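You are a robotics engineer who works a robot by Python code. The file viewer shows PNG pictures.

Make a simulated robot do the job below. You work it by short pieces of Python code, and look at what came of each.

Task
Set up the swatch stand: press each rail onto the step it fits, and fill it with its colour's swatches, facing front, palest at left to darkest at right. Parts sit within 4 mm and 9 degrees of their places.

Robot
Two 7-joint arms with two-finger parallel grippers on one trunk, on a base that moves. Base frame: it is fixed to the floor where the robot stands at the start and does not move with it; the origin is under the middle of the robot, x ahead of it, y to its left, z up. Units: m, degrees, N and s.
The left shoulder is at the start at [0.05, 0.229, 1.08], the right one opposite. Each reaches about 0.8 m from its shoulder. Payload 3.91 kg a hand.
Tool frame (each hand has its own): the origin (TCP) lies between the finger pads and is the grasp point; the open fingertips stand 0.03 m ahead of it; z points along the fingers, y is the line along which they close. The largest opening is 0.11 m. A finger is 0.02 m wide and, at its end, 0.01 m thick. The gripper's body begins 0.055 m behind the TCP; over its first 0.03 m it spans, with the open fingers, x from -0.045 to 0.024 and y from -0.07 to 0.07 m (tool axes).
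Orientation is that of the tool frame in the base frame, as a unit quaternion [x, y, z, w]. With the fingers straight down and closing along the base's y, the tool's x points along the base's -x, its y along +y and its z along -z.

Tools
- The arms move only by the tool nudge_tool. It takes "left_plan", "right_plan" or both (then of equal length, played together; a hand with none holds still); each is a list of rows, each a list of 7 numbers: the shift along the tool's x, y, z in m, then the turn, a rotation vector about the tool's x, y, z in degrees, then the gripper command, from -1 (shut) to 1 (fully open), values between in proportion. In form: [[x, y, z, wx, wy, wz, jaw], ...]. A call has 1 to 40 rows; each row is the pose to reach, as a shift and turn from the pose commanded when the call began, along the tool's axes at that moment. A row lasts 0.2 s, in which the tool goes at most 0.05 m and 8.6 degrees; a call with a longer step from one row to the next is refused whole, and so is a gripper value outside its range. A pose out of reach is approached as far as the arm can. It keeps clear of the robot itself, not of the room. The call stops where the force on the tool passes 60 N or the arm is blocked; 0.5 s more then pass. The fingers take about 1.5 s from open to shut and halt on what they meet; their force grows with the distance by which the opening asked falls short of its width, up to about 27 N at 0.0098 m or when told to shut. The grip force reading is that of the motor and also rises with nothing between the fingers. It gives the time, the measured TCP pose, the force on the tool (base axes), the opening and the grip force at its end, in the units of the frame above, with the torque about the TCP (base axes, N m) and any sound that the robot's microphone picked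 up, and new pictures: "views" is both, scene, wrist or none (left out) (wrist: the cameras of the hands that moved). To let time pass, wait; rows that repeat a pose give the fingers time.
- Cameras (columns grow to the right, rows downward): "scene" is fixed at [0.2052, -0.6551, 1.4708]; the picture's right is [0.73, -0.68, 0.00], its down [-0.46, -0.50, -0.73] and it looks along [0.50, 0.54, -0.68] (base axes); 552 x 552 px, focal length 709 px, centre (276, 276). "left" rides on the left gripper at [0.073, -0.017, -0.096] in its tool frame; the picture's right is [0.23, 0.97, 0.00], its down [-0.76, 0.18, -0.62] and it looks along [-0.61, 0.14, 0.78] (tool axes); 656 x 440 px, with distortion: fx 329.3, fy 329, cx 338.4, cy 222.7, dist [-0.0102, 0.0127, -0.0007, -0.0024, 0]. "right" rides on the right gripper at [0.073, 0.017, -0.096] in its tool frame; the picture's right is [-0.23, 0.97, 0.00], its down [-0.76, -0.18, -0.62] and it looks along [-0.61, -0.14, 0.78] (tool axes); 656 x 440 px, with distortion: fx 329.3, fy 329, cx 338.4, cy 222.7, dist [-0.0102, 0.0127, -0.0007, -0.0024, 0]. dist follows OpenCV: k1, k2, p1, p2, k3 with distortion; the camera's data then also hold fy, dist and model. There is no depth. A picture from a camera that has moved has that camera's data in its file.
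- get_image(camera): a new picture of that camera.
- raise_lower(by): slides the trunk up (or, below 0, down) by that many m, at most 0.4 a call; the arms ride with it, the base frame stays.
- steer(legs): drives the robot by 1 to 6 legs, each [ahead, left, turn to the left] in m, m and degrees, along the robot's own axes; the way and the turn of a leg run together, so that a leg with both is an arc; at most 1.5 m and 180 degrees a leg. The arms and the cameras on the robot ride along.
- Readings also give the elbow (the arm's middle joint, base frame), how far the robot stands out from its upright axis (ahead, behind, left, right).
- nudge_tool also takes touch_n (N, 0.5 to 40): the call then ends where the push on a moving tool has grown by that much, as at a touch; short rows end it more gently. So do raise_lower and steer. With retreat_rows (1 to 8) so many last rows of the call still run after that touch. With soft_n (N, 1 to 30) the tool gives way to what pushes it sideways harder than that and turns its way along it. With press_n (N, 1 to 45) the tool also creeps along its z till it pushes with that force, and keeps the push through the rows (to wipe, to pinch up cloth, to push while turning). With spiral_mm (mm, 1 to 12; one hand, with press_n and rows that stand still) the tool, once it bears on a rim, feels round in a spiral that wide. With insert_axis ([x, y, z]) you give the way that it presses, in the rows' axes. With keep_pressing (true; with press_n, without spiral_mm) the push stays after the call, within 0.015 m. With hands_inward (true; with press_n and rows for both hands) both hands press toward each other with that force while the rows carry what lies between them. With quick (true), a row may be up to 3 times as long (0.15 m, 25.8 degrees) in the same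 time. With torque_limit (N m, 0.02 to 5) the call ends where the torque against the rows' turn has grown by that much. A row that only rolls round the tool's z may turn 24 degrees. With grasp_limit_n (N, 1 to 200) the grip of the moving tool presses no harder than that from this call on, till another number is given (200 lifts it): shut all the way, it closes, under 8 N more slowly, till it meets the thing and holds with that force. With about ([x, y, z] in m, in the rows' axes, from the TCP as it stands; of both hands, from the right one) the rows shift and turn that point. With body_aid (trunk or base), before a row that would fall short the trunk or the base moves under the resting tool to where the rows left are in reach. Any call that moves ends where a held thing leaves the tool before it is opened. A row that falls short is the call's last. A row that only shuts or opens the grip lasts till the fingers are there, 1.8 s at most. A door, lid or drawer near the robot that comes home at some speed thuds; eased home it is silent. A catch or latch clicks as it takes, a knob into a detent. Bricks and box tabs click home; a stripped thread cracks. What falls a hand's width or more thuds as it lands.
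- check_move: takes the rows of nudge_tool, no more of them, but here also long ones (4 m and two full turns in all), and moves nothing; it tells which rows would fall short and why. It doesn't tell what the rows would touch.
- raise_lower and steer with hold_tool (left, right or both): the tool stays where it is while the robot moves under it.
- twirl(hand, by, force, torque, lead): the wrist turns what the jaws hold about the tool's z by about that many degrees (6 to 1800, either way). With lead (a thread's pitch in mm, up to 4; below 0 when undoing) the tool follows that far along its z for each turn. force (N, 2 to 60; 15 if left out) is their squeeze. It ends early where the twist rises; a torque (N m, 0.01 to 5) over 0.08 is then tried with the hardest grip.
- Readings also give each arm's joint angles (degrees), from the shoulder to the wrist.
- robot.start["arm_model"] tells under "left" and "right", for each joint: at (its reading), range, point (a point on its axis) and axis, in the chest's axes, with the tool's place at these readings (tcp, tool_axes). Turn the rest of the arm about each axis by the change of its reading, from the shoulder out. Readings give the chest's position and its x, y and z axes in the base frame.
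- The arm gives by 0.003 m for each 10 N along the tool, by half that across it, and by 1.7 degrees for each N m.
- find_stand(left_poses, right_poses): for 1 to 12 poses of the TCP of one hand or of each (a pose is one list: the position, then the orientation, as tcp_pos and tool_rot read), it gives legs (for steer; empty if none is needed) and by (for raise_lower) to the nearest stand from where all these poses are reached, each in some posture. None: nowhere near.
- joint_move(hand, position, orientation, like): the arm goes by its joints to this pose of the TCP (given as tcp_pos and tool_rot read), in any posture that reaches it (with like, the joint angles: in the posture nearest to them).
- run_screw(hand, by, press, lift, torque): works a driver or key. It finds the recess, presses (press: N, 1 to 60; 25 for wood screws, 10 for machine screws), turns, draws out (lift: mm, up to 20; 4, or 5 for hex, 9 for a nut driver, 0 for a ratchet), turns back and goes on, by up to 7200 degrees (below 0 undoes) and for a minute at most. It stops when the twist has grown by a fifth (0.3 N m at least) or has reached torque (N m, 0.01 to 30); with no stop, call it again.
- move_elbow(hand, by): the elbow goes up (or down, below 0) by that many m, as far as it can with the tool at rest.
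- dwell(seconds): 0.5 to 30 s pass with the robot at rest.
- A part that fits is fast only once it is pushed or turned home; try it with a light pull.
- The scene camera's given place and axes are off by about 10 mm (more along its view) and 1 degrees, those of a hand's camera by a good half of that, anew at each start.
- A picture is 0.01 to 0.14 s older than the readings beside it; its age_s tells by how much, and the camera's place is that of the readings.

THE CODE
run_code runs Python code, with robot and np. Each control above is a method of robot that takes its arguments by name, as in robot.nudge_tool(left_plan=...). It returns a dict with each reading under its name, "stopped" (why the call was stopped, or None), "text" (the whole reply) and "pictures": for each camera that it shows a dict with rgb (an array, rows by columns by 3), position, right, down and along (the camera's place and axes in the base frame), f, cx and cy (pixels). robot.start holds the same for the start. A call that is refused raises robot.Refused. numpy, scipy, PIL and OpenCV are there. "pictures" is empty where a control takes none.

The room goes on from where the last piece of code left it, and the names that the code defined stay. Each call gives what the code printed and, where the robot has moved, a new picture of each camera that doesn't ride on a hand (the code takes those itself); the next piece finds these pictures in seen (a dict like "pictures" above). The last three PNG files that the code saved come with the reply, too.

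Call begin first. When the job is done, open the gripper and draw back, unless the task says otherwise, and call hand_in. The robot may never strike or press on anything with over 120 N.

Request:
begin()

```text
The code runs in /workdir/runs/start0.
time_s: 0.0
left_tcp_pos: [0.4804, -0.0063, 1.0595]
left_tool_rot: [-0.001, 1.0, 0.0, 0.001]
left_force: [-0.2, -1.2, -1.2]
left_wrist_torque: [0.01, -0.01, 0.0]
left_opening: 0.1101
left_grip_force: 0.2
left_joint angles: [107.9, 7.9, -84.5, 71.3, -75.4, 102.9, -114.0]
left_elbow: [0.3453, 0.2516, 1.179]
right_tcp_pos: [0.2931, -0.297, 1.1106]
right_tool_rot: [0.001, 1.0, 0.001, 0.0]
right_force: [-0.2, 0.0, 0.7]
right_wrist_torque: [-0.01, 0.0, 0.05]
right_opening: 0.1098
right_grip_force: 0.1
right_joint angles: [-2.6, 119.1, 36.1, 121.2, -47.8, 99.1, -134.9]
right_elbow: [0.0699, -0.4942, 1.2399]
trunk travel left (down, up): [-0.3, 0.203]
robot x, y, heading: [-0.0006, -0.0008, 0.1]
stands out: [0.526, 0.295, 0.315, 0.568]
chest position: [-0.0008, 0.0001, 1.0797]
chest axes: [[1.0, 0.0, 0.0], [0.0, 1.0, 0.0], [0.0, 0.0, 1.0]]
at 0 s; pictures: scene
```

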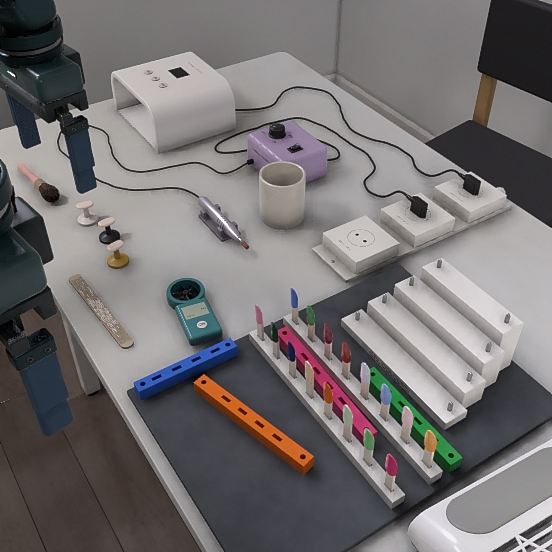

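```python
import numpy as np, cv2
from PIL import Image
print(robot.start.keys())
print(robot.start['arm_model'])
for c in ['scene','left','right']:
    r=robot.get_image(camera=c)
    p=r['pictures'][c]
    print(c,{k:v for k,v in p.items() if k!='rgb'})
    im=Image.fromarray(p['rgb'])
    if c=='scene': im=im.crop((110,230,552,552)).resize((1326,966),Image.LANCZOS)
    im.save(f'{c}.png')
```

```text
dict_keys(['stopped', 'text', 'time_s', 'left_tcp_pos', 'left_tool_rot', 'left_force', 'left_wrist_torque', 'left_opening', 'left_grip_force', 'left_joint angles', 'left_elbow', 'right_tcp_pos', 'right_tool_rot', 'right_force', 'right_wrist_torque', 'right_opening', 'right_grip_force', 'right_joint angles', 'right_elbow', 'trunk travel left (down, up)', 'robot x, y, heading', 'stands out', 'chest position', 'chest axes', 'pictures', 'arm_model'])
{'left': {'at': [107.94, 7.94, -84.53, 71.3, -75.38, 102.91, -114.03], 'range': [[-66.0, 170.0], [-23.0, 147.0], [-147.0, 147.0], [2.0, 144.0], [-164.0, 164.0], [-115.0, 115.0], [-172.0, 172.0]], 'point': [[0.05, 0.1646, 0.0], [0.05, 0.229, 0.0], [0.1376, 0.2418, 0.0284], [0.3441, 0.2521, 0.0972], [0.3995, 0.1756, 0.1237], [0.4807, -0.0059, 0.1693], [0.4808, -0.0059, 0.1143]], 'axis': [[0.0, -1.0, 0.0], [-0.3081, 0.0, 0.9514], [-0.9422, -0.1381, -0.3051], [0.3192, -0.0944, -0.943], [-0.3981, 0.8896, -0.2238], [0.9127, 0.4085, 0.0004], [-0.0005, 0.0001, 1.0]], 'slides': [False, False, False, False, False, False, False], 'tcp': [0.4808, -0.0059, -0.0207], 'tool_axes': [[-1.0, -0.0015, -0.0005], [-0.0015, 1.0, -0.0001], [0.0005, -0.0001, -1.0]]}, 'right': {'at': [-2.57, 119.05, 36.14, 121.17, -47.83, 99.09, -134.95], 'range': [[-66.0, 170.0], [-23.0, 147.0], [-147.0, 147.0], [2.0, 144.0], [-164.0, 164.0], [-115.0, 115.0], [-172.0,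 172.0]], 'point': [[0.05, -0.1646, 0.0], [0.05, -0.229, 0.0], [0.052, -0.3103, 0.0451], [0.0733, -0.4943, 0.16], [0.1494, -0.4393, 0.1885], [0.2919, -0.297, 0.2208], [0.292, -0.297, 0.1658]], 'axis': [[0.0, -1.0, 0.0], [-0.999, 0.0, 0.0448], [0.0218, -0.8742, 0.4852], [-0.5576, 0.3922, 0.7316], [0.6987, 0.6976, 0.1586], [-0.7065, 0.7077, -0.0002], [0.0005, 0.0002, -1.0]], 'slides': [False, False, False, False, False, False, False], 'tcp': [0.292, -0.2969, 0.0308], 'tool_axes': [[-1.0, 0.0018, -0.0005], [0.0018, 1.0, 0.0002], [0.0005, 0.0002, -1.0]]}}
scene {'position': array([ 0.2052, -0.6551,  1.4708]), 'right': array([ 0.7293, -0.6841,  0.    ]), 'down': array([-0.4648, -0.4956, -0.7337]), 'along': array([ 0.502 ,  0.5351, -0.6795]), 'f': 709.0, 'cx': 276.0, 'cy': 276.0, 'age_s': 0.04}
left {'position': array([ 0.4078, -0.0224,  1.1546]), 'right': array([-0.2309,  0.973 , -0.0015]), 'down': array([0.7612, 0.1816, 0.6226]), 'along': array([ 0.6061,  0.1426, -0.7826]), 'f': 329.3, 'cx': 338.4, 'cy': 222.7, 'fy': 329.0, 'dist': array([-0.0102,  0.0127, -0.0007, -0.0024,  0.    ]), 'model': 'radial', 'age_s': 0.014}
right {'position': array([ 0.2182, -0.2782,  1.206 ]), 'right': array([0.2295, 0.9733, 0.0013]), 'down': array([ 0.7612, -0.1803,  0.623 ]), 'along': array([ 0.6067, -0.1419, -0.7823]), 'f': 329.3, 'cx': 338.4, 'cy': 222.7, 'fy': 329.0, 'dist': array([-0.0102,  0.0127, -0.0007, -0.0024,  0.    ]), 'model': 'radial', 'age_s': 0.03}
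at 0 s; pictures: scene.png, left.png, right.png
```

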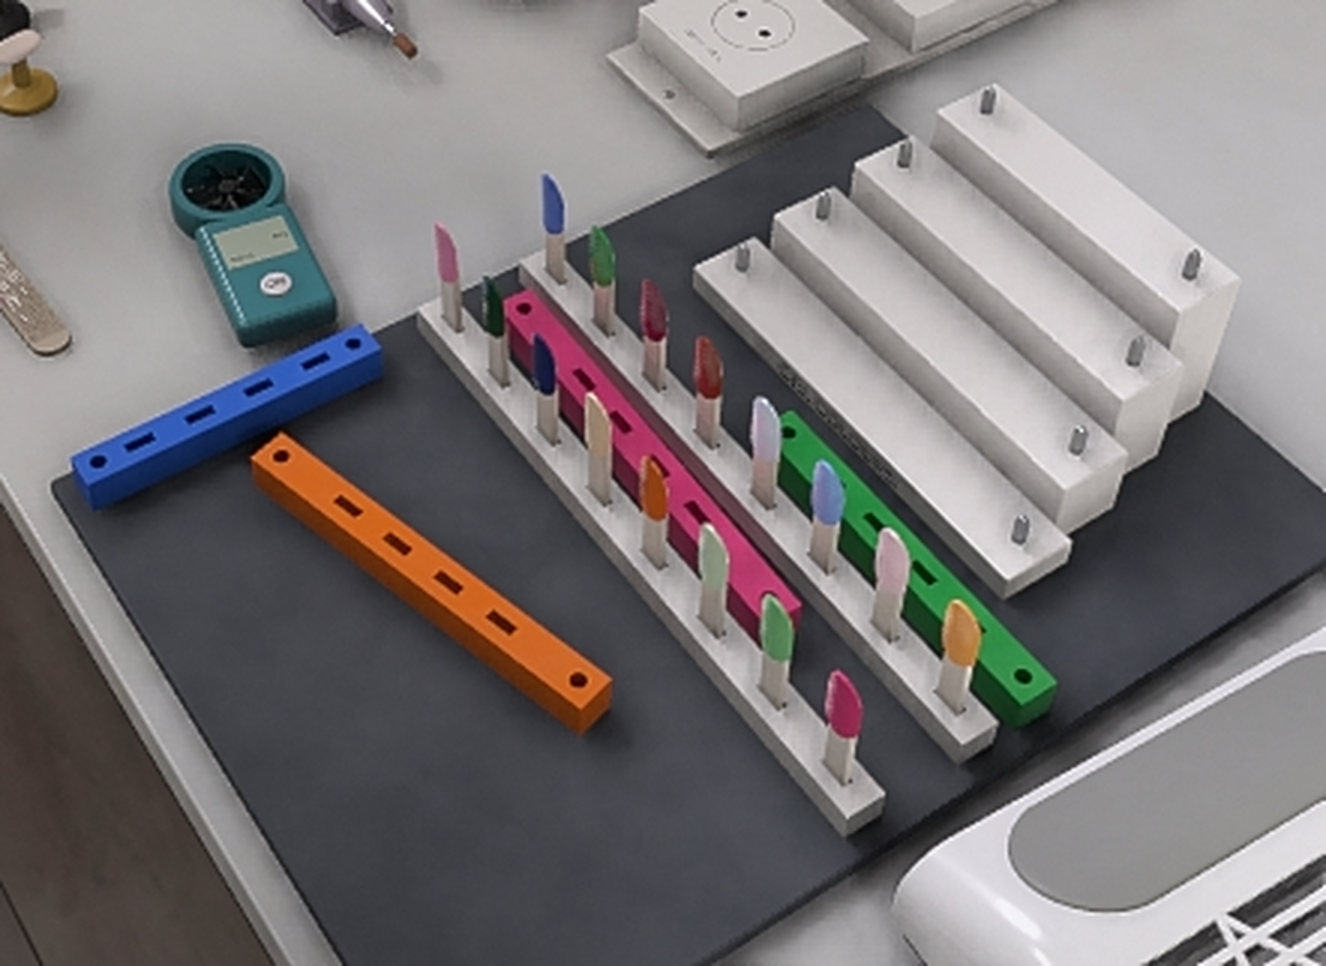

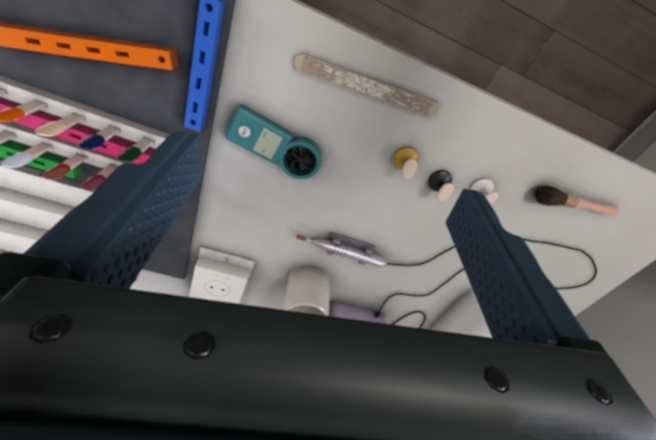

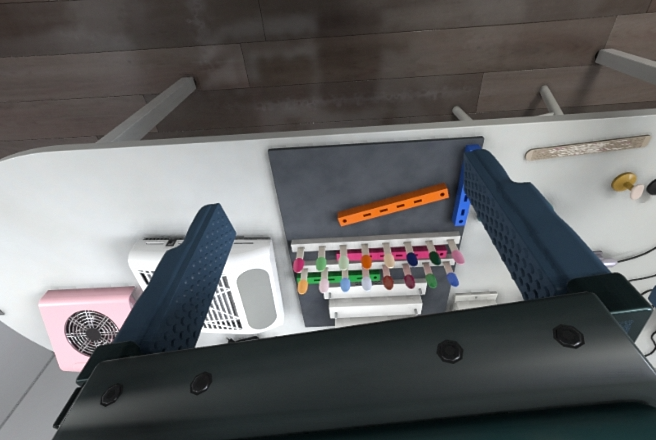

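```python
from scipy.spatial.transform import Rotation as Rot, Slerp
import time, pickle
S={'r':robot.start}
def upd(r):
    if 'left_tcp_pos' in r or 'right_tcp_pos' in r:
        d=dict(S['r']); d.update(r); S['r']=d
    return r
def pose(h):
    r=S['r']; return np.array(r[h+'_tcp_pos'],float), Rot.from_quat(r[h+'_tool_rot'])
def camK(p):
    K=np.array([[p['f'],0,p['cx']],[0,p.get('fy',p['f']),p['cy']],[0,0,1.]]); d=np.array(p.get('dist',np.zeros(5)),float)
    return K,d
def camR(p): return np.array([p['right'],p['down'],p['along']],float)
def ray(p,uv):
    K,d=camK(p); n=cv2.undistortPoints(np.array(uv,float).reshape(-1,1,2),K,d).reshape(2)
    v=camR(p).T@np.array([n[0],n[1],1]); return np.array(p['position'],float), v/np.linalg.norm(v)
def onz(p,uv,z):
    o,v=ray(p,uv); return o+v*(z-o[2])/v[2]
def proj(p,X):
    K,d=camK(p); X=np.array(X,float).reshape(-1,3); Xc=(X-p['position'])@camR(p).T
    uv,_=cv2.projectPoints(Xc,np.zeros(3),np.zeros(3),K,d); return uv.reshape(-1,2)
def tri(obs):
    A=np.zeros((3,3));b=np.zeros(3)
    for p,uv in obs:
        o,v=ray(p,uv); M=np.eye(3)-np.outer(v,v); A+=M;b+=M@o
    X=np.linalg.solve(A,b)
    return X,[np.round(proj(p,X)[0]-uv,1) for p,uv in obs]
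P={}
def snap(c,name=None):
    r=robot.get_image(camera=c); p=r['pictures'][c]
    if c!='scene':
        p['tcp'],p['R']=pose(c)
    p['cam']=c
    if name: P[name]=p
    return p
np.set_printoptions(precision=4,suppress=True,linewidth=150)
for c in ['scene','left','right']: snap(c,c+'0')
r=robot.get_image(camera='right'); print(r.keys(), r['text'])
# orange rail holes
sc=lambda x,y:(110+x/3,230+y/3)
print(tri([(P['scene0'],sc(281,456)),(P['left0'],(163,59)),(P['right0'],(443,191))]))
print(tri([(P['scene0'],sc(578,680)),(P['right0'],(343,219))]))
print(tri([(P['scene0'],sc(353,344)),(P['left0'],(194,122)),(P['right0'],(459,221))]))
for uv in [(742,257),(1020,530),(1192,265),(988,100)]:
    print(onz(P['scene0'],sc(*uv),0.8))
```

```text
dict_keys(['stopped', 'text', 'taken', 'pictures']) taken
(array([ 0.5272, -0.1839,  0.7733]), [array([ 2.4, -3.3]), array([ 0.4, -3. ]), array([-0.7, -1.2])])
(array([ 0.5369, -0.3475,  0.7809]), [array([ 1.2, -3.8]), array([-1.4, -2.3])])
(array([ 0.5914, -0.1571,  0.773 ]), [array([ 3.5, -3.7]), array([-1.6, -2.4]), array([ 0.9, -2.8])])
[ 0.7262 -0.2558  0.8   ]
[ 0.6954 -0.428   0.8   ]
[ 0.8657 -0.3933  0.8   ]
[ 0.888  -0.2662  0.8   ]
at 0 s; pictures: none, as the robot has not moved
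```

```python
JAW={'left':1.0,'right':1.0}
RD=Rot.from_quat([0,1,0,0])
def Rdown(yaw=0,pitch=0,roll=0):
    # yaw about base z; pitch>0 tips fingers toward +x (before yaw)
    return Rot.from_euler('z',yaw,degrees=True)*Rot.from_euler('y',-pitch,degrees=True)*Rot.from_euler('x',roll,degrees=True)*RD
def rows_for(h,wps,step=0.03,astep=7,start=None):
    p0,R0=start or pose(h); rows=[]; pc,Rc=p0,R0
    for w in wps:
        p1=np.array(w[0],float); R1=w[1] if len(w)>1 and w[1] is not None else Rc
        jaw=w[2] if len(w)>2 and w[2] is not None else JAW[h]
        st=w[3] if len(w)>3 else step
        dr=(Rc.inv()*R1).as_rotvec()
        n=max(1,int(np.ceil(max(np.linalg.norm(p1-pc)/st,np.degrees(np.linalg.norm(dr))/astep))))
        for i in range(1,n+1):
            t=i/n; p=pc+(p1-pc)*t; R=Rc*Rot.from_rotvec(dr*t)
            rows.append([*R0.inv().apply(p-p0),*np.degrees((R0.inv()*R).as_rotvec()),jaw])
        pc,Rc=p1,R1
    return [[float(x) for x in r] for r in rows]
def brief(r,h):
    R=Rot.from_quat(r[h+'_tool_rot'])
    print(h,'t',r['time_s'],'p',r[h+'_tcp_pos'],'ypr',np.round((R*RD.inv()).as_euler('ZYX',degrees=True),1),'F',r[h+'_force'],'T',r[h+'_wrist_torque'],'op',r[h+'_opening'],'g',r[h+'_grip_force'],'stop',r['stopped'])
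def go(h,wps,step=0.03,astep=7,quiet=False,**kw):
    rows=rows_for(h,wps,step,astep)
    assert len(rows)<=40,len(rows)
    r=upd(robot.nudge_tool(**{h+'_plan':rows},**kw)); JAW[h]=rows[-1][6]
    if not quiet or r['stopped']: brief(r,h)
    return r
def chk(h,wps):
    rows=rows_for(h,wps,1,90)
    r=robot.check_move(**{h+'_plan':rows}); print(r['text']); return r
q=lambda R:[float(x) for x in R.as_quat()]
for tgt in [[[0.87,-0.33,0.87]+q(Rdown()),[0.53,-0.27,0.78]+q(Rdown())],
            [[0.87,-0.33,0.87]+q(Rdown(90)),[0.53,-0.27,0.78]+q(Rdown(90))],
            [[0.87,-0.33,0.87]+q(Rdown(-90)),[0.53,-0.27,0.78]+q(Rdown(-90))]]:
    print(robot.find_stand(right_poses=tgt)['text'])
chk('right',[([0.55,-0.3,1.0],Rdown(0,-20))])
```

```text
legs: [[0.225, 0.0, 0.0], [0.0, 0.0, 60.0]]
by: 0.0
legs: [[0.225, 0.0, 0.0], [0.0, 0.0, 60.0]]
by: 0.0
legs: [[0.225, 0.0, 0.0], [0.0, 0.0, 60.0]]
by: 0.0
right hand would fall short: row 1 (row 1: joint 1, 2 at its end (1 is at the shoulder); short by 0.022 m and 2.0 degrees; another posture of the arm reaches the last pose; with body_aid the robot looks for a place from which the rows are in reach)
at 0 s; pictures: scene
```

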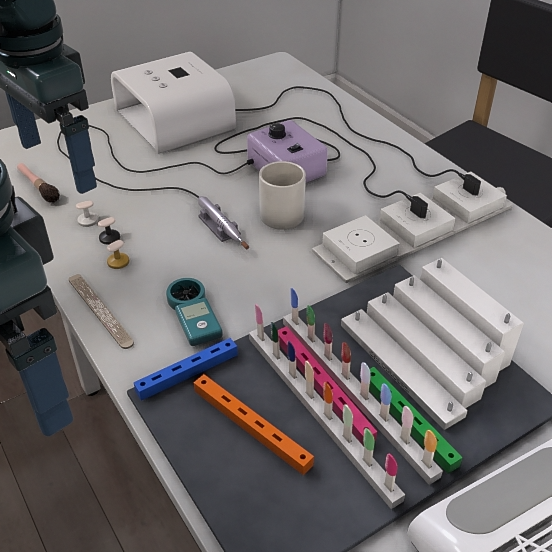

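```python
def save(p,name,crop=None,k=2,flip=None):
    im=Image.fromarray(p['rgb'])
    if crop: im=im.crop(crop)
    im=im.resize((int(im.width*k),int(im.height*k)),Image.LANCZOS)
    if flip: im=im.rotate(180)
    im.save(name+'.png')
chk('right',[([0.55,-0.3,0.98],Rdown(0,0))])
r=go('right',[([0.55,-0.3,1.0],Rdown(0,0))])
print(r['text'])
p=snap('right','a1'); save(p,'a1')
```

```text
every row is in reach
right t 2.5 p [0.549, -0.2989, 1.0014] ypr [0.  0.1 0.1] F [-0.4, 0.9, -0.1] T [0.01, -0.01, 0.01] op 0.1098 g 0.0 stop None
time_s: 2.5
left_tcp_pos: [0.4804, -0.0063, 1.0596]
left_tool_rot: [-0.001, 1.0, 0.0, 0.002]
left_force: [0.1, 0.0, -0.5]
left_wrist_torque: [-0.01, -0.03, 0.03]
left_opening: 0.1101
left_grip_force: 0.0
left_joint angles: [107.8, 8.0, -84.6, 71.5, -75.5, 102.8, -114.0]
left_elbow: [0.3472, 0.2519, 1.1764]
right_tcp_pos: [0.549, -0.2989, 1.0014]
right_tool_rot: [0.0, 1.0, 0.001, -0.001]
right_force: [-0.4, 0.9, -0.1]
right_wrist_torque: [0.01, -0.01, 0.01]
right_opening: 0.1098
right_grip_force: 0.0
right_joint angles: [-53.7, 144.1, 46.4, 72.3, -56.2, 81.7, -157.3]
right_elbow: [0.272, -0.3992, 1.2231]
right joints allow a turn about the tool's z of: [330.0, -20.0]
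trunk travel left (down, up): [-0.3, 0.203]
robot x, y, heading: [-0.0006, -0.0008, 0.1]
stands out: [0.594, 0.295, 0.315, 0.471]
chest position: [-0.0007, 0.0001, 1.0804]
chest axes: [[1.0, 0.0, 0.0001], [0.0, 1.0, 0.0], [-0.0001, 0.0, 1.0]]
at 2 s; pictures: scene, a1.png
```

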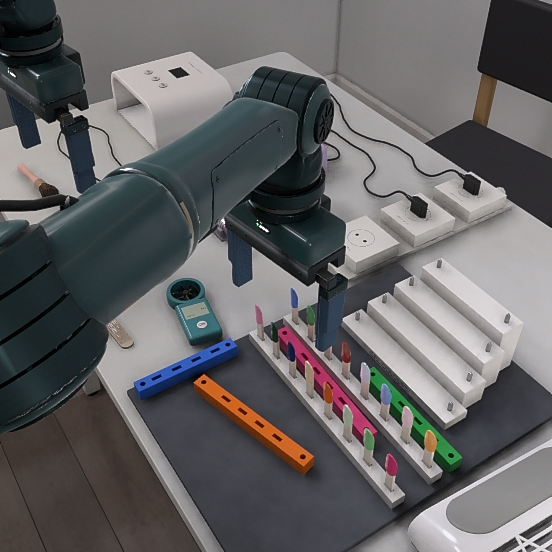

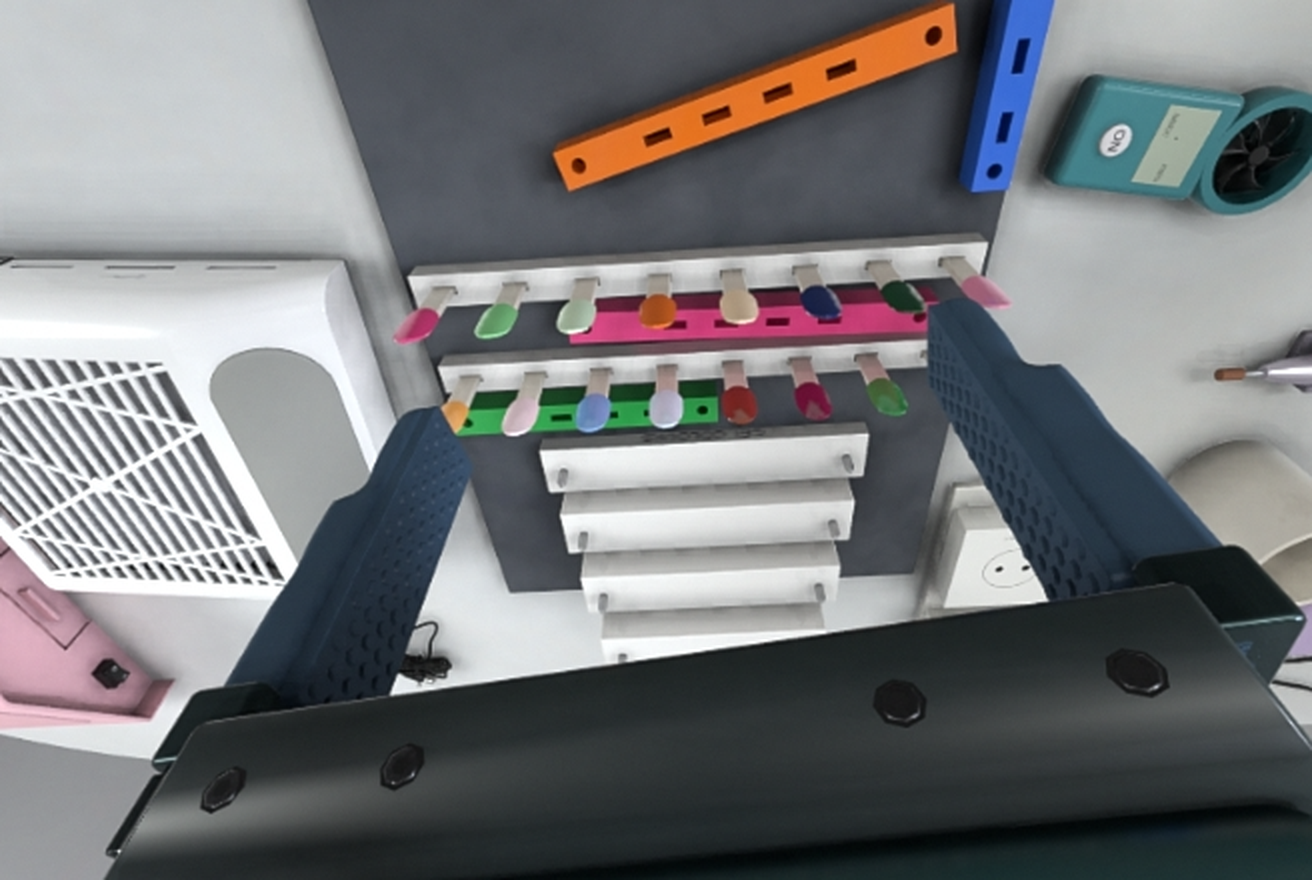

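```python
p=P['right0']
for uv in [(190,82),(458,108),(545,88),(600,57)]: print('leg',onz(p,uv,0))
for uv in [(20,152),(270,138),(480,121),(650,110)]: print('edge',onz(p,uv,0.755))
p=P['a1']
for n,uv,z in [('mat',(510,591),.757),('mat',(915,573),.757),('or',(578,165),.773),('or',(933,35),.773),('bl',(994,171),.773),('pk',(586,330),.773),('pk',(920,317),.773),('gr',(702,410),.773),('gr',(467,422),.773)]:
    print(n,onz(p,(uv[0]/2,uv[1]/2),z))
save(P['right0'],'r0')
for tgt in [[[0.87,-0.33,0.87]+q(Rdown()),[0.53,-0.27,0.78]+q(Rdown())],
            [[0.85,-0.33,0.87]+q(Rdown(90))],]:
    print(robot.find_stand(right_poses=tgt)['text'])
    print(robot.find_stand(left_poses=tgt)['text'])
```

```text
leg [ 0.4234 -0.8557  0.    ]
leg [0.7302 0.0551 0.    ]
leg [0.7285 0.3573 0.    ]
leg [0.6654 0.5211 0.    ]
edge [ 0.3289 -0.7882  0.755 ]
edge [ 0.392  -0.4204  0.755 ]
edge [ 0.4356 -0.1234  0.755 ]
edge [0.4741 0.1048 0.755 ]
mat [ 0.8535 -0.5078  0.757 ]
mat [ 0.9052 -0.1921  0.757 ]
or [ 0.5526 -0.3479  0.773 ]
or [ 0.5367 -0.186   0.773 ]
bl [ 0.5995 -0.1575  0.773 ]
pk [ 0.6361 -0.3713  0.773 ]
pk [ 0.6697 -0.192   0.773 ]
gr [ 0.7034 -0.3203  0.773 ]
gr [ 0.6797 -0.4615  0.773 ]
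legs: [[0.225, 0.0, 0.0], [0.0, 0.0, 60.0]]
by: 0.0
legs: [[0.225, -0.3, 0.0], [0.0, 0.0, -30.0]]
by: 0.0
legs: [[0.225, -0.075, 0.0], [0.0, 0.0, 30.0]]
by: 0.0
legs: [[0.15, -0.3, 0.0], [0.0, 0.0, -60.0]]
by: 0.0
at 2 s; pictures: scene, r0.png
```

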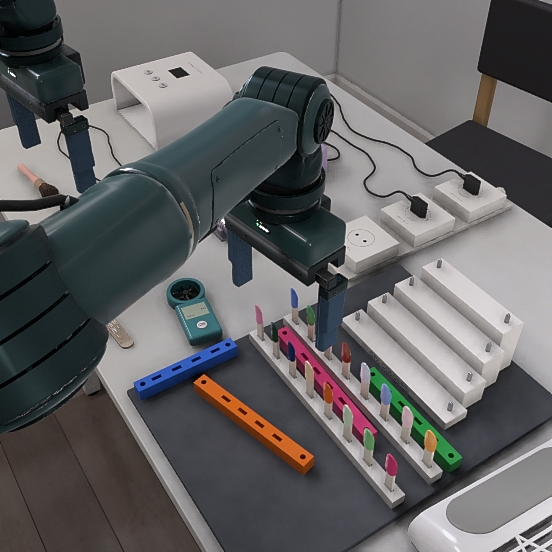

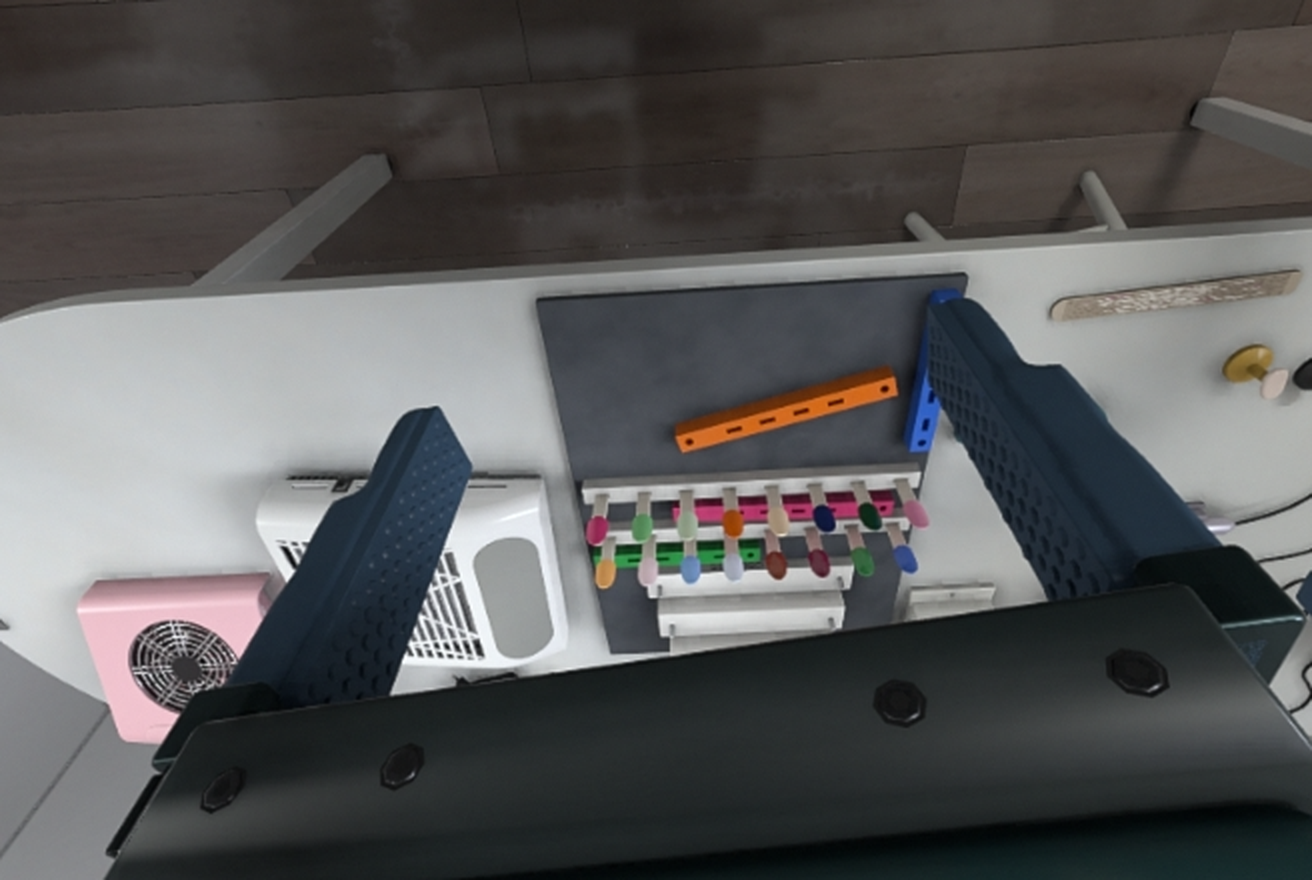

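```python
for s in (1,-1):
    chk('left',[([0.42,0.1,1.1],Rdown(s*80)),([0.42,0.1,1.1],Rdown(s*160))])
```

```text
every row is in reach
left hand would fall short: row 1, 2 (row 1: joint 6, 7 at its end (1 is at the shoulder); short by 0.022 m and 14.0 degrees; another posture of the arm reaches the last pose; with body_aid the robot looks for a place from which the rows are in reach)
at 2 s; pictures: scene
```

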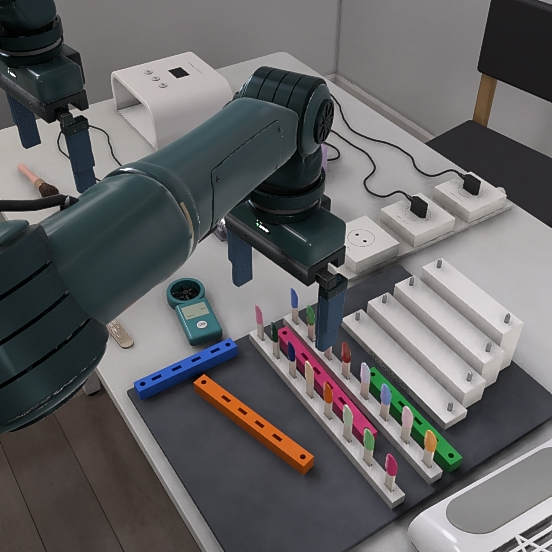

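```python
go('left',[([0.42,0.15,1.1],Rdown(80)),([0.40,0.2,1.1],Rdown(170))])
p=snap('left','b1'); save(p,'b1')
for n,X in [('o',[0,0,0.755]),('f',[0.1,0,0.755]),('f2',[0.2,0,0.755]),('fl',[0.3,0,0.2])]: print(n,2*proj(p,X))
```

```text
left t 8.0 p [0.3997, 0.2014, 1.0997] ypr [170.1  -0.1   0. ] F [0.0, 0.6, -0.2] T [0.02, 0.0, 0.05] op 0.1101 g 0.0 stop None
o [[857.2502 548.5543]]
f [[882.7239 472.3123]]
f2 [[914.1566 377.8273]]
fl [[819.0516  92.7804]]
at 8 s; pictures: scene, b1.png
```

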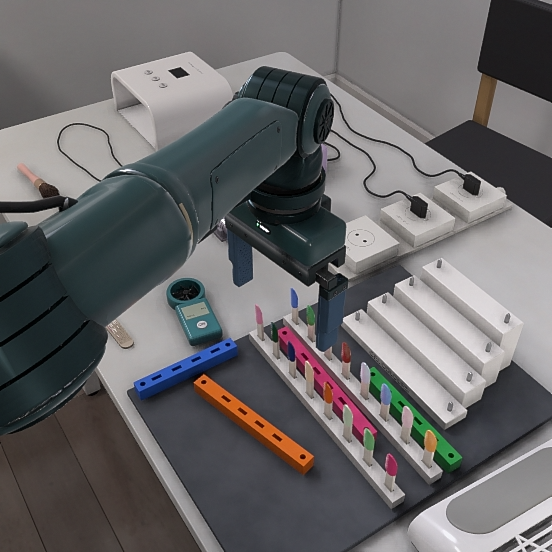

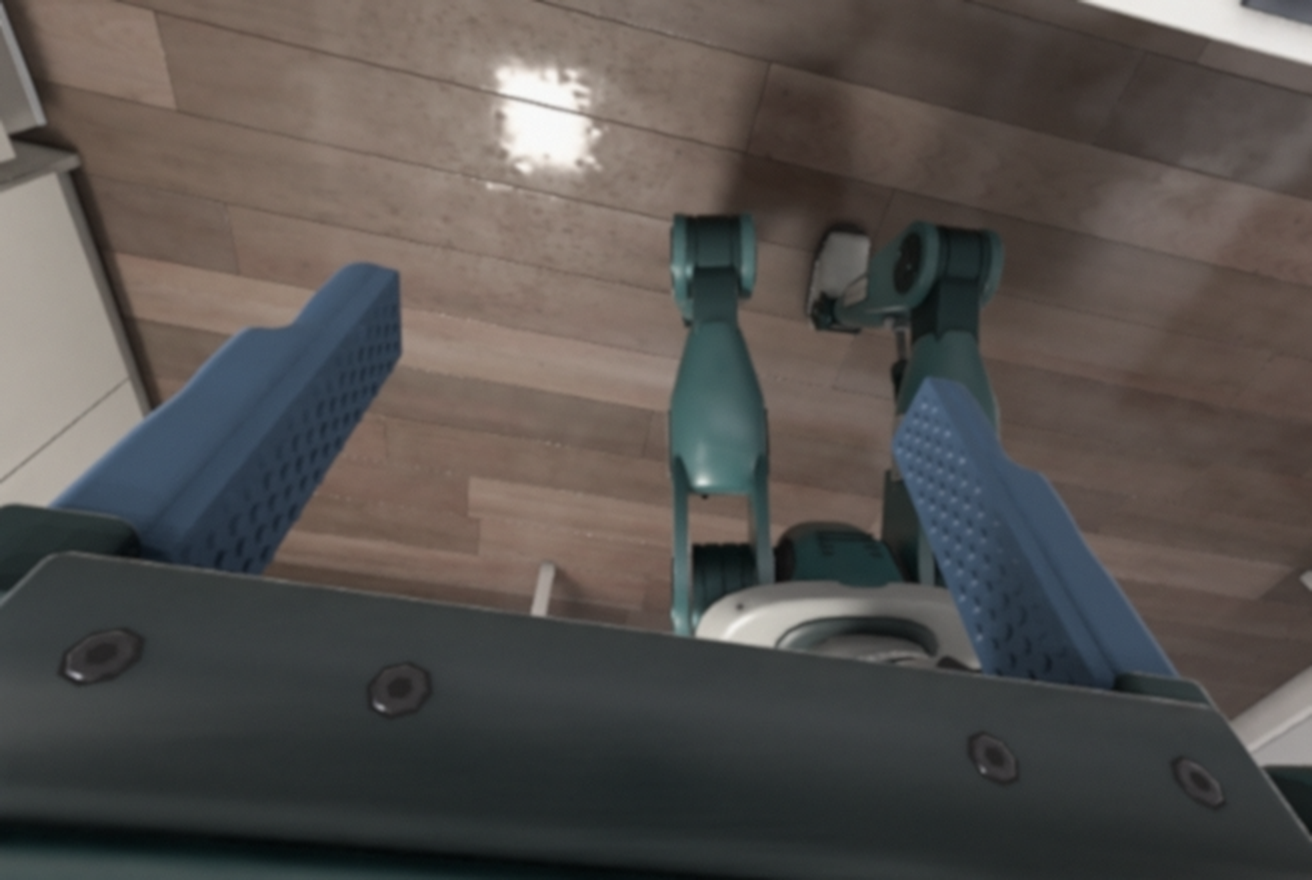

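```python
chk('left',[([0.35,0.35,1.0],Rdown(200,15))])
go('left',[([0.35,0.35,1.0],Rdown(200,15))])
p=snap('left','b2')
im=cv2.resize(p['rgb'],None,fx=2,fy=2,interpolation=cv2.INTER_CUBIC)
for x in (0,0.1,0.2,0.3):
    for z in (0.555,0.755,0.955):
        u=2*proj(p,[x,0,z])[0]; cv2.circle(im,tuple(int(a) for a in u),4,(255,0,0),-1); cv2.putText(im,f'{x},{z}',tuple(int(a) for a in u),0,0.45,(255,255,0))
Image.fromarray(im).save('b2.png')
```

```text
every row is in reach
left t 9.8 p [0.3506, 0.3501, 0.9998] ypr [-160.1  -15.3   -0.1] F [0.1, -0.6, 0.3] T [0.02, -0.02, 0.01] op 0.1101 g 0.1 stop None
at 10 s; pictures: scene, b2.png
```

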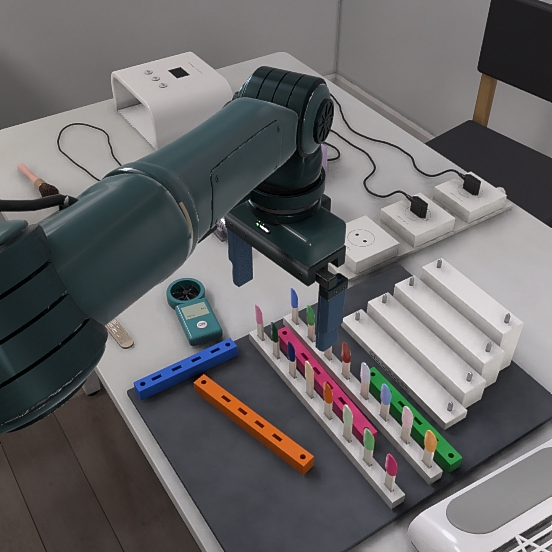

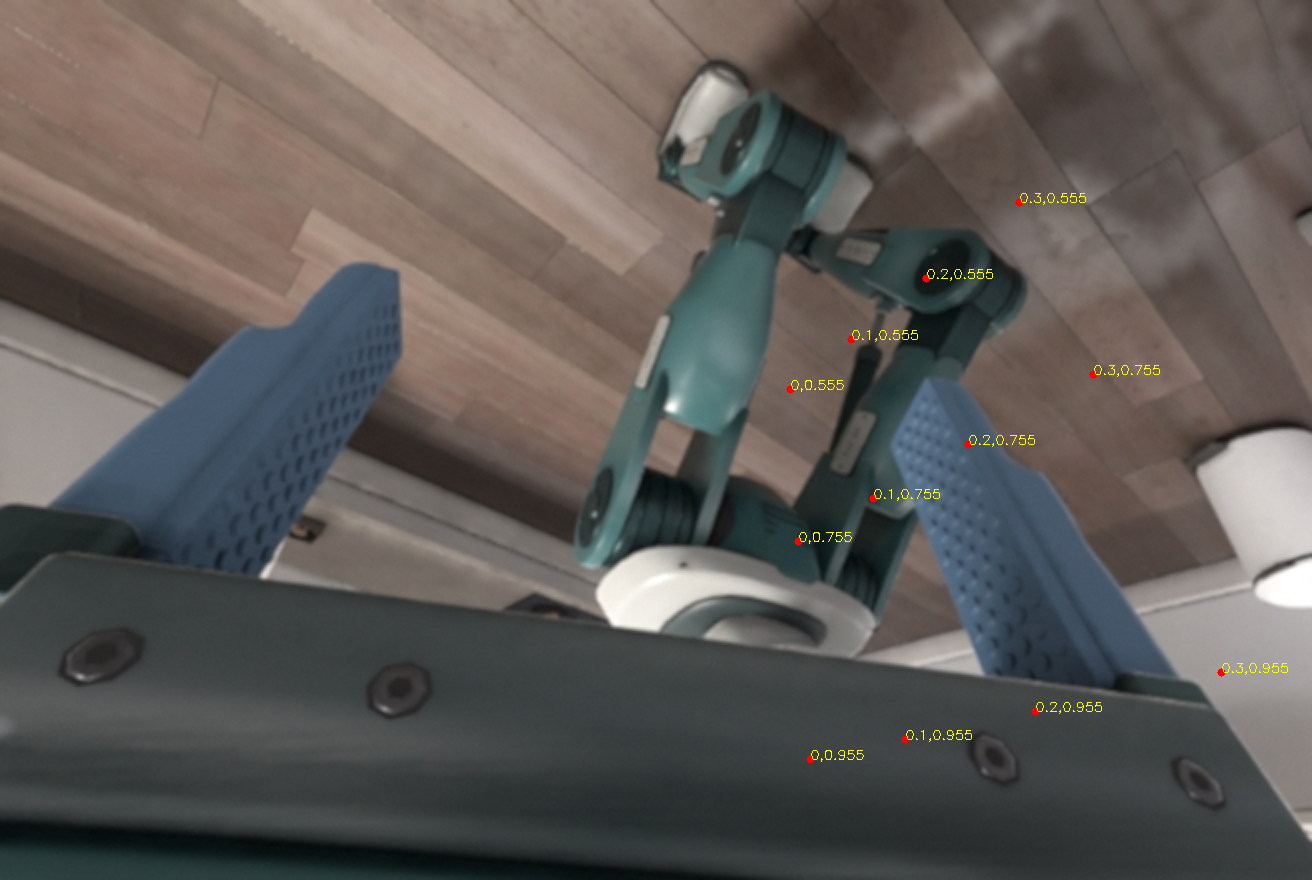

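```python
go('left',[([0.35,0.3,1.08],Rdown(120,0)),([0.35,0.3,1.08],Rdown(20,0))])
go('right',[([0.42,-0.35,1.05],Rdown(0,0))])
r=upd(robot.steer(legs=[[0,-0.1,0],[0,0,20],[0.2067,-0.0752,0]]))
print(r['text'])
```

```text
left t 15.6 p [0.35, 0.2989, 1.0804] ypr [19.9 -0.3 -0.3] F [-0.5, 0.6, 0.1] T [0.0, 0.01, 0.02] op 0.1101 g 0.0 stop None
right t 17.1 p [0.4203, -0.3488, 1.0466] ypr [-0.1 -0.1  0.1] F [0.2, 0.4, -0.1] T [-0.01, 0.01, -0.02] op 0.1098 g 0.1 stop None
time_s: 21.2
left_tcp_pos: [0.4484, 0.3007, 1.0811]
left_tool_rot: [-0.339, 0.941, -0.001, 0.002]
left_force: [0.2, -0.8, -0.2]
left_wrist_torque: [-0.04, -0.03, -0.03]
left_opening: 0.1101
left_grip_force: 0.0
left_joint angles: [126.3, 67.1, -94.5, 114.8, -64.3, 109.6, -108.6]
left_elbow: [0.1973, 0.435, 1.1601]
right_tcp_pos: [0.7332, -0.2844, 1.0481]
right_tool_rot: [-0.171, 0.985, -0.001, 0.0]
right_force: [-0.4, 0.6, -0.5]
right_wrist_torque: [-0.01, 0.0, -0.01]
right_opening: 0.1098
right_grip_force: 0.1
right_joint angles: [-30.0, 122.3, 40.8, 100.8, -61.7, 90.6, -149.8]
right_elbow: [0.5254, -0.5027, 1.2264]
trunk travel left (down, up): [-0.299, 0.204]
robot x, y, heading: [0.2211, -0.1022, 20.0]
stands out: [0.466, 0.295, 0.57, 0.557]
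chest position: [0.2191, -0.0991, 1.0795]
chest axes: [[0.9407, 0.3393, -0.0002], [-0.3393, 0.9407, 0.0002], [0.0002, -0.0001, 1.0]]
at 21 s; pictures: scene
```

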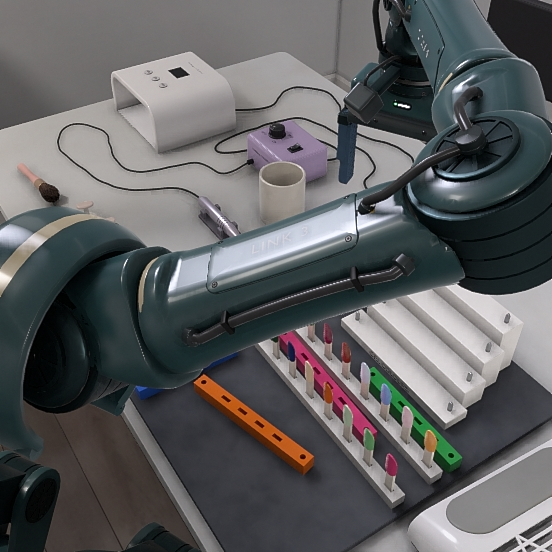

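```python
def view(name,pos,R,h='right',show=True,via=None):
    wps=(via or [])+[(pos,R)]
    go(h,wps,step=0.04,astep=8)
    upd(robot.dwell(seconds=0.5))
    p=snap(h,name)
    if show: save(p,name)
    print(S['r'][h+'_joint angles'],S['r'][h+'_elbow'])
    return p
view('c1',[0.74,-0.32,0.96],Rdown(-10))
view('c2',[0.70,-0.32,0.96],Rdown(-10,-25))
view('c3',[0.57,-0.29,0.93],Rdown(-10))
```

```text
right t 22.5 p [0.7397, -0.3184, 0.9585] ypr [-10.    0.1   0.1] F [-0.1, 0.0, -1.1] T [-0.01, 0.0, -0.01] op 0.1098 g 0.0 stop None
[-32.5, 116.2, 30.5, 105.2, -69.8, 80.1, -123.0] [0.5249, -0.5269, 1.1919]
right t 24.2 p [0.6996, -0.3217, 0.9614] ypr [-9.9 25.3  0.2] F [0.5, 0.3, -0.4] T [0.0, 0.02, -0.01] op 0.1098 g 0.1 stop None
[-39.0, 118.7, 31.6, 95.7, -49.7, 93.9, -131.4] [0.5412, -0.5097, 1.1906]
right t 26.0 p [0.57, -0.2894, 0.9303] ypr [-10.1  -0.2  -0.1] F [0.1, -0.2, -0.1] T [0.0, -0.03, 0.01] op 0.1098 g 0.1 stop None
[-17.3, 97.3, 25.8, 143.4, -79.3, 89.5, -94.0] [0.4797, -0.5724, 1.1238]
at 26 s; pictures: scene, c1.png, c2.png, c3.png
```

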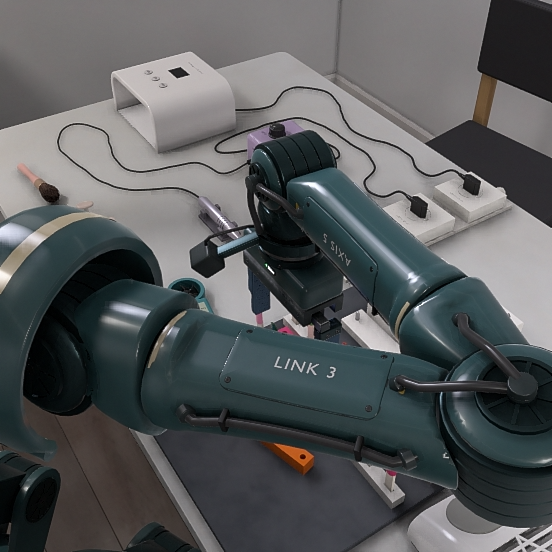

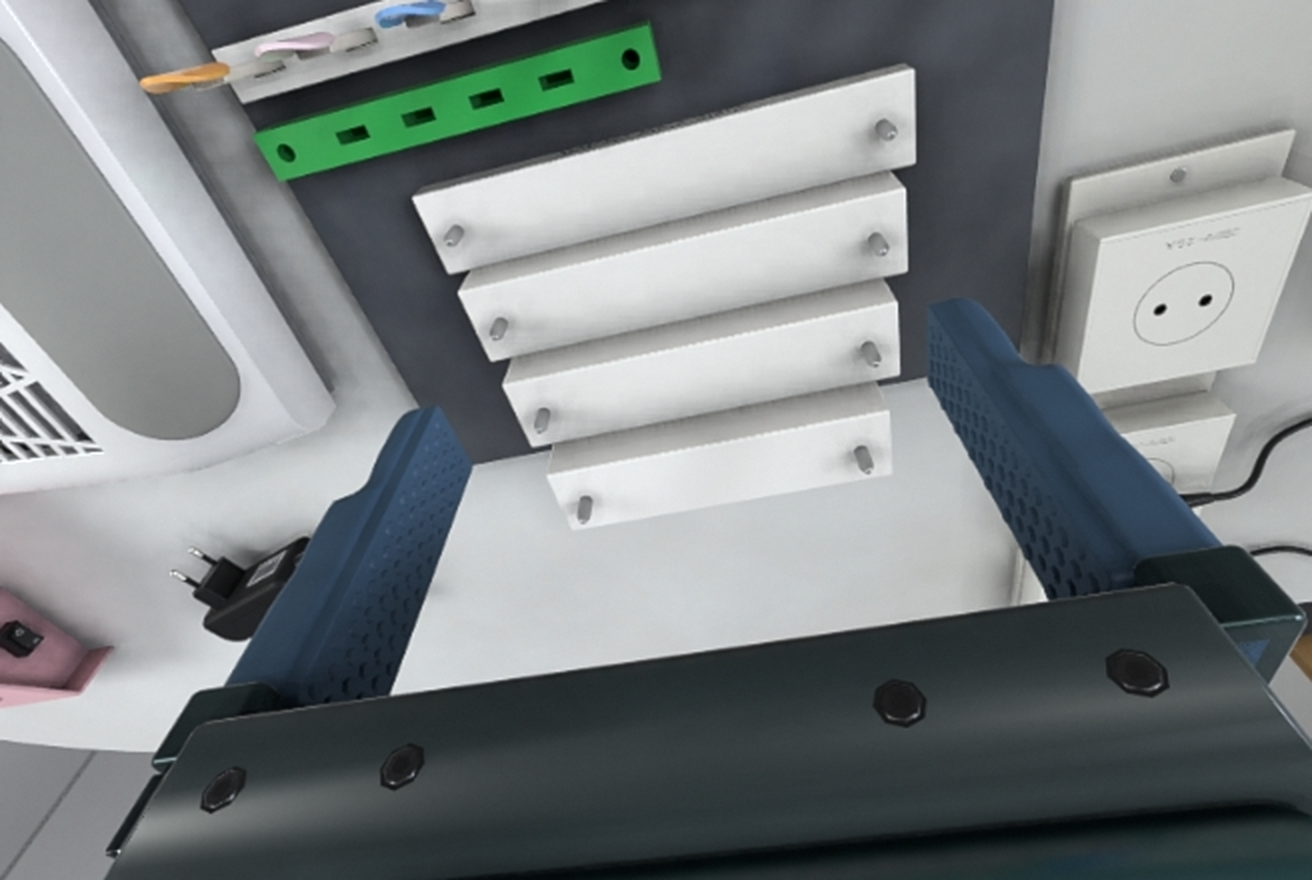

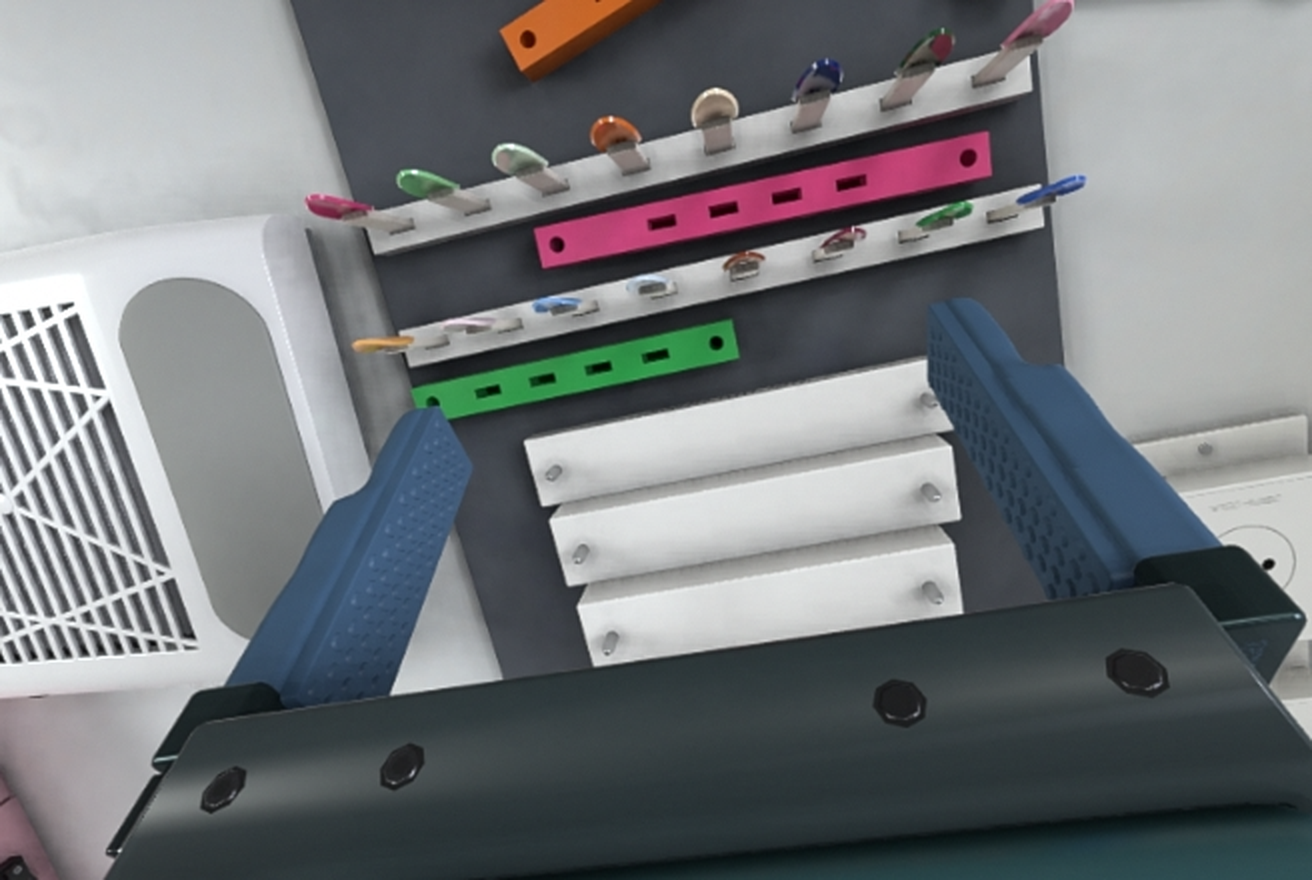

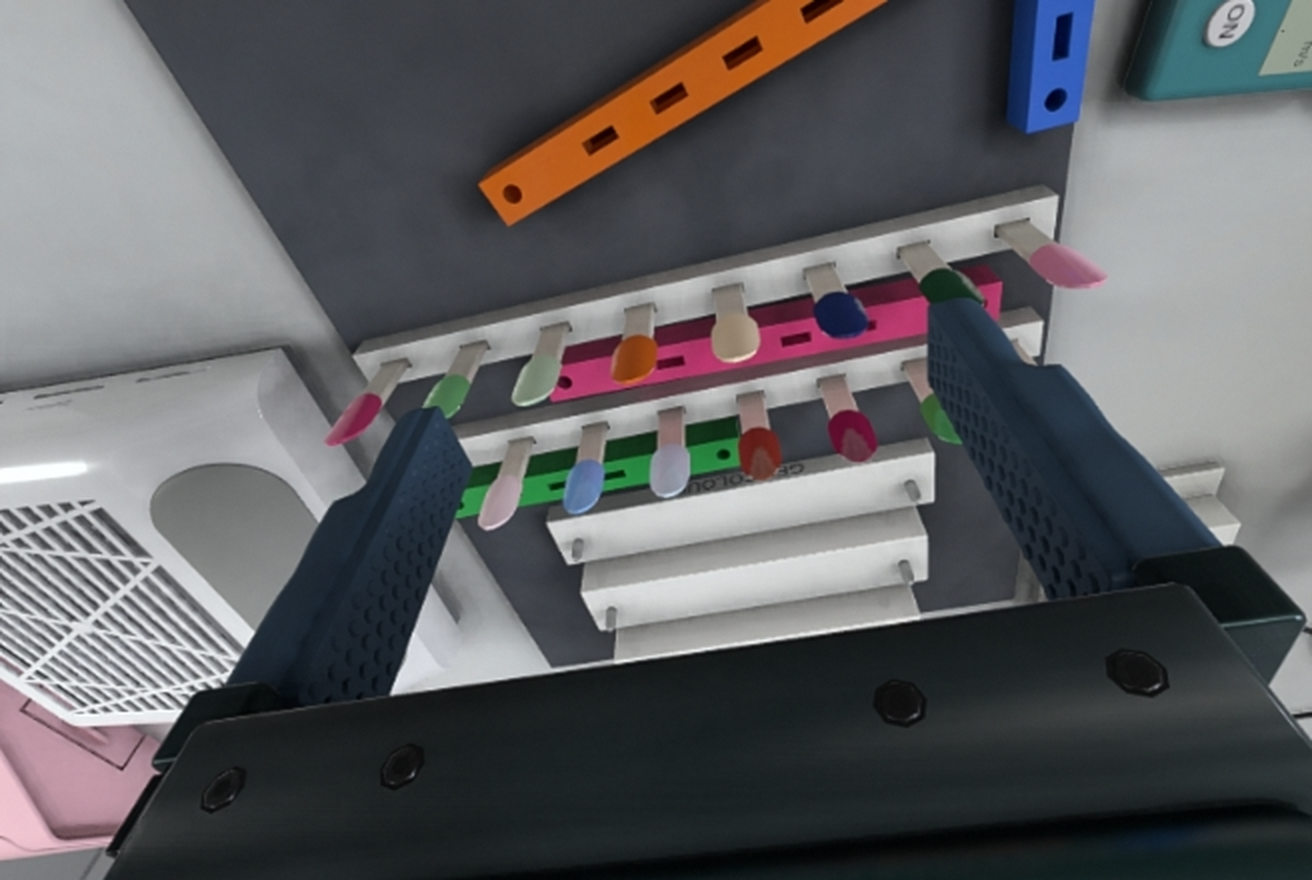

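```python
r=upd(robot.raise_lower(by=0.1)); brief(r,'right'); print(r['chest position'])
view('c4',[0.58,-0.28,0.95],Rdown(-10,-20))
view('c5',[0.60,-0.25,0.95],Rdown(-100,-15))
view('c6',[0.76,-0.30,0.97],Rdown(-100,-15))
```

```text
right t 28.9 p [0.5707, -0.2883, 0.9928] ypr [-10.2  -0.1   0. ] F [0.0, -0.5, 0.8] T [-0.01, 0.01, 0.02] op 0.1098 g 0.1 stop the arm was blocked (the scanner: something stands in the trunk's way); the commanded pose is now the measured one
[0.2188, -0.1003, 1.1398]
right t 30.6 p [0.5799, -0.2821, 0.9497] ypr [-10.2  20.   -0.2] F [-1.1, -0.1, 0.6] T [0.0, -0.02, -0.02] op 0.1098 g 0.1 stop None
[-34.0, 107.7, 25.1, 128.9, -64.9, 78.6, -108.0] [0.5108, -0.5493, 1.2143]
right t 34.0 p [0.5987, -0.2483, 0.951] ypr [-99.9  15.2  -0.2] F [-0.6, -0.3, 0.2] T [0.04, 0.0, -0.03] op 0.1098 g 0.1 stop None
[-19.6, 97.3, 15.7, 139.9, -86.1, 67.1, -9.1] [0.4822, -0.5762, 1.1752]
right t 35.9 p [0.7608, -0.3005, 0.9707] ypr [-99.7  15.    0. ] F [-0.3, -0.3, 0.6] T [0.01, 0.0, 0.0] op 0.1098 g 0.2 stop None
[-37.8, 112.6, 26.7, 103.1, -65.1, 61.8, -41.1] [0.5275, -0.5309, 1.2327]
at 36 s; pictures: scene, c4.png, c5.png, c6.png
```

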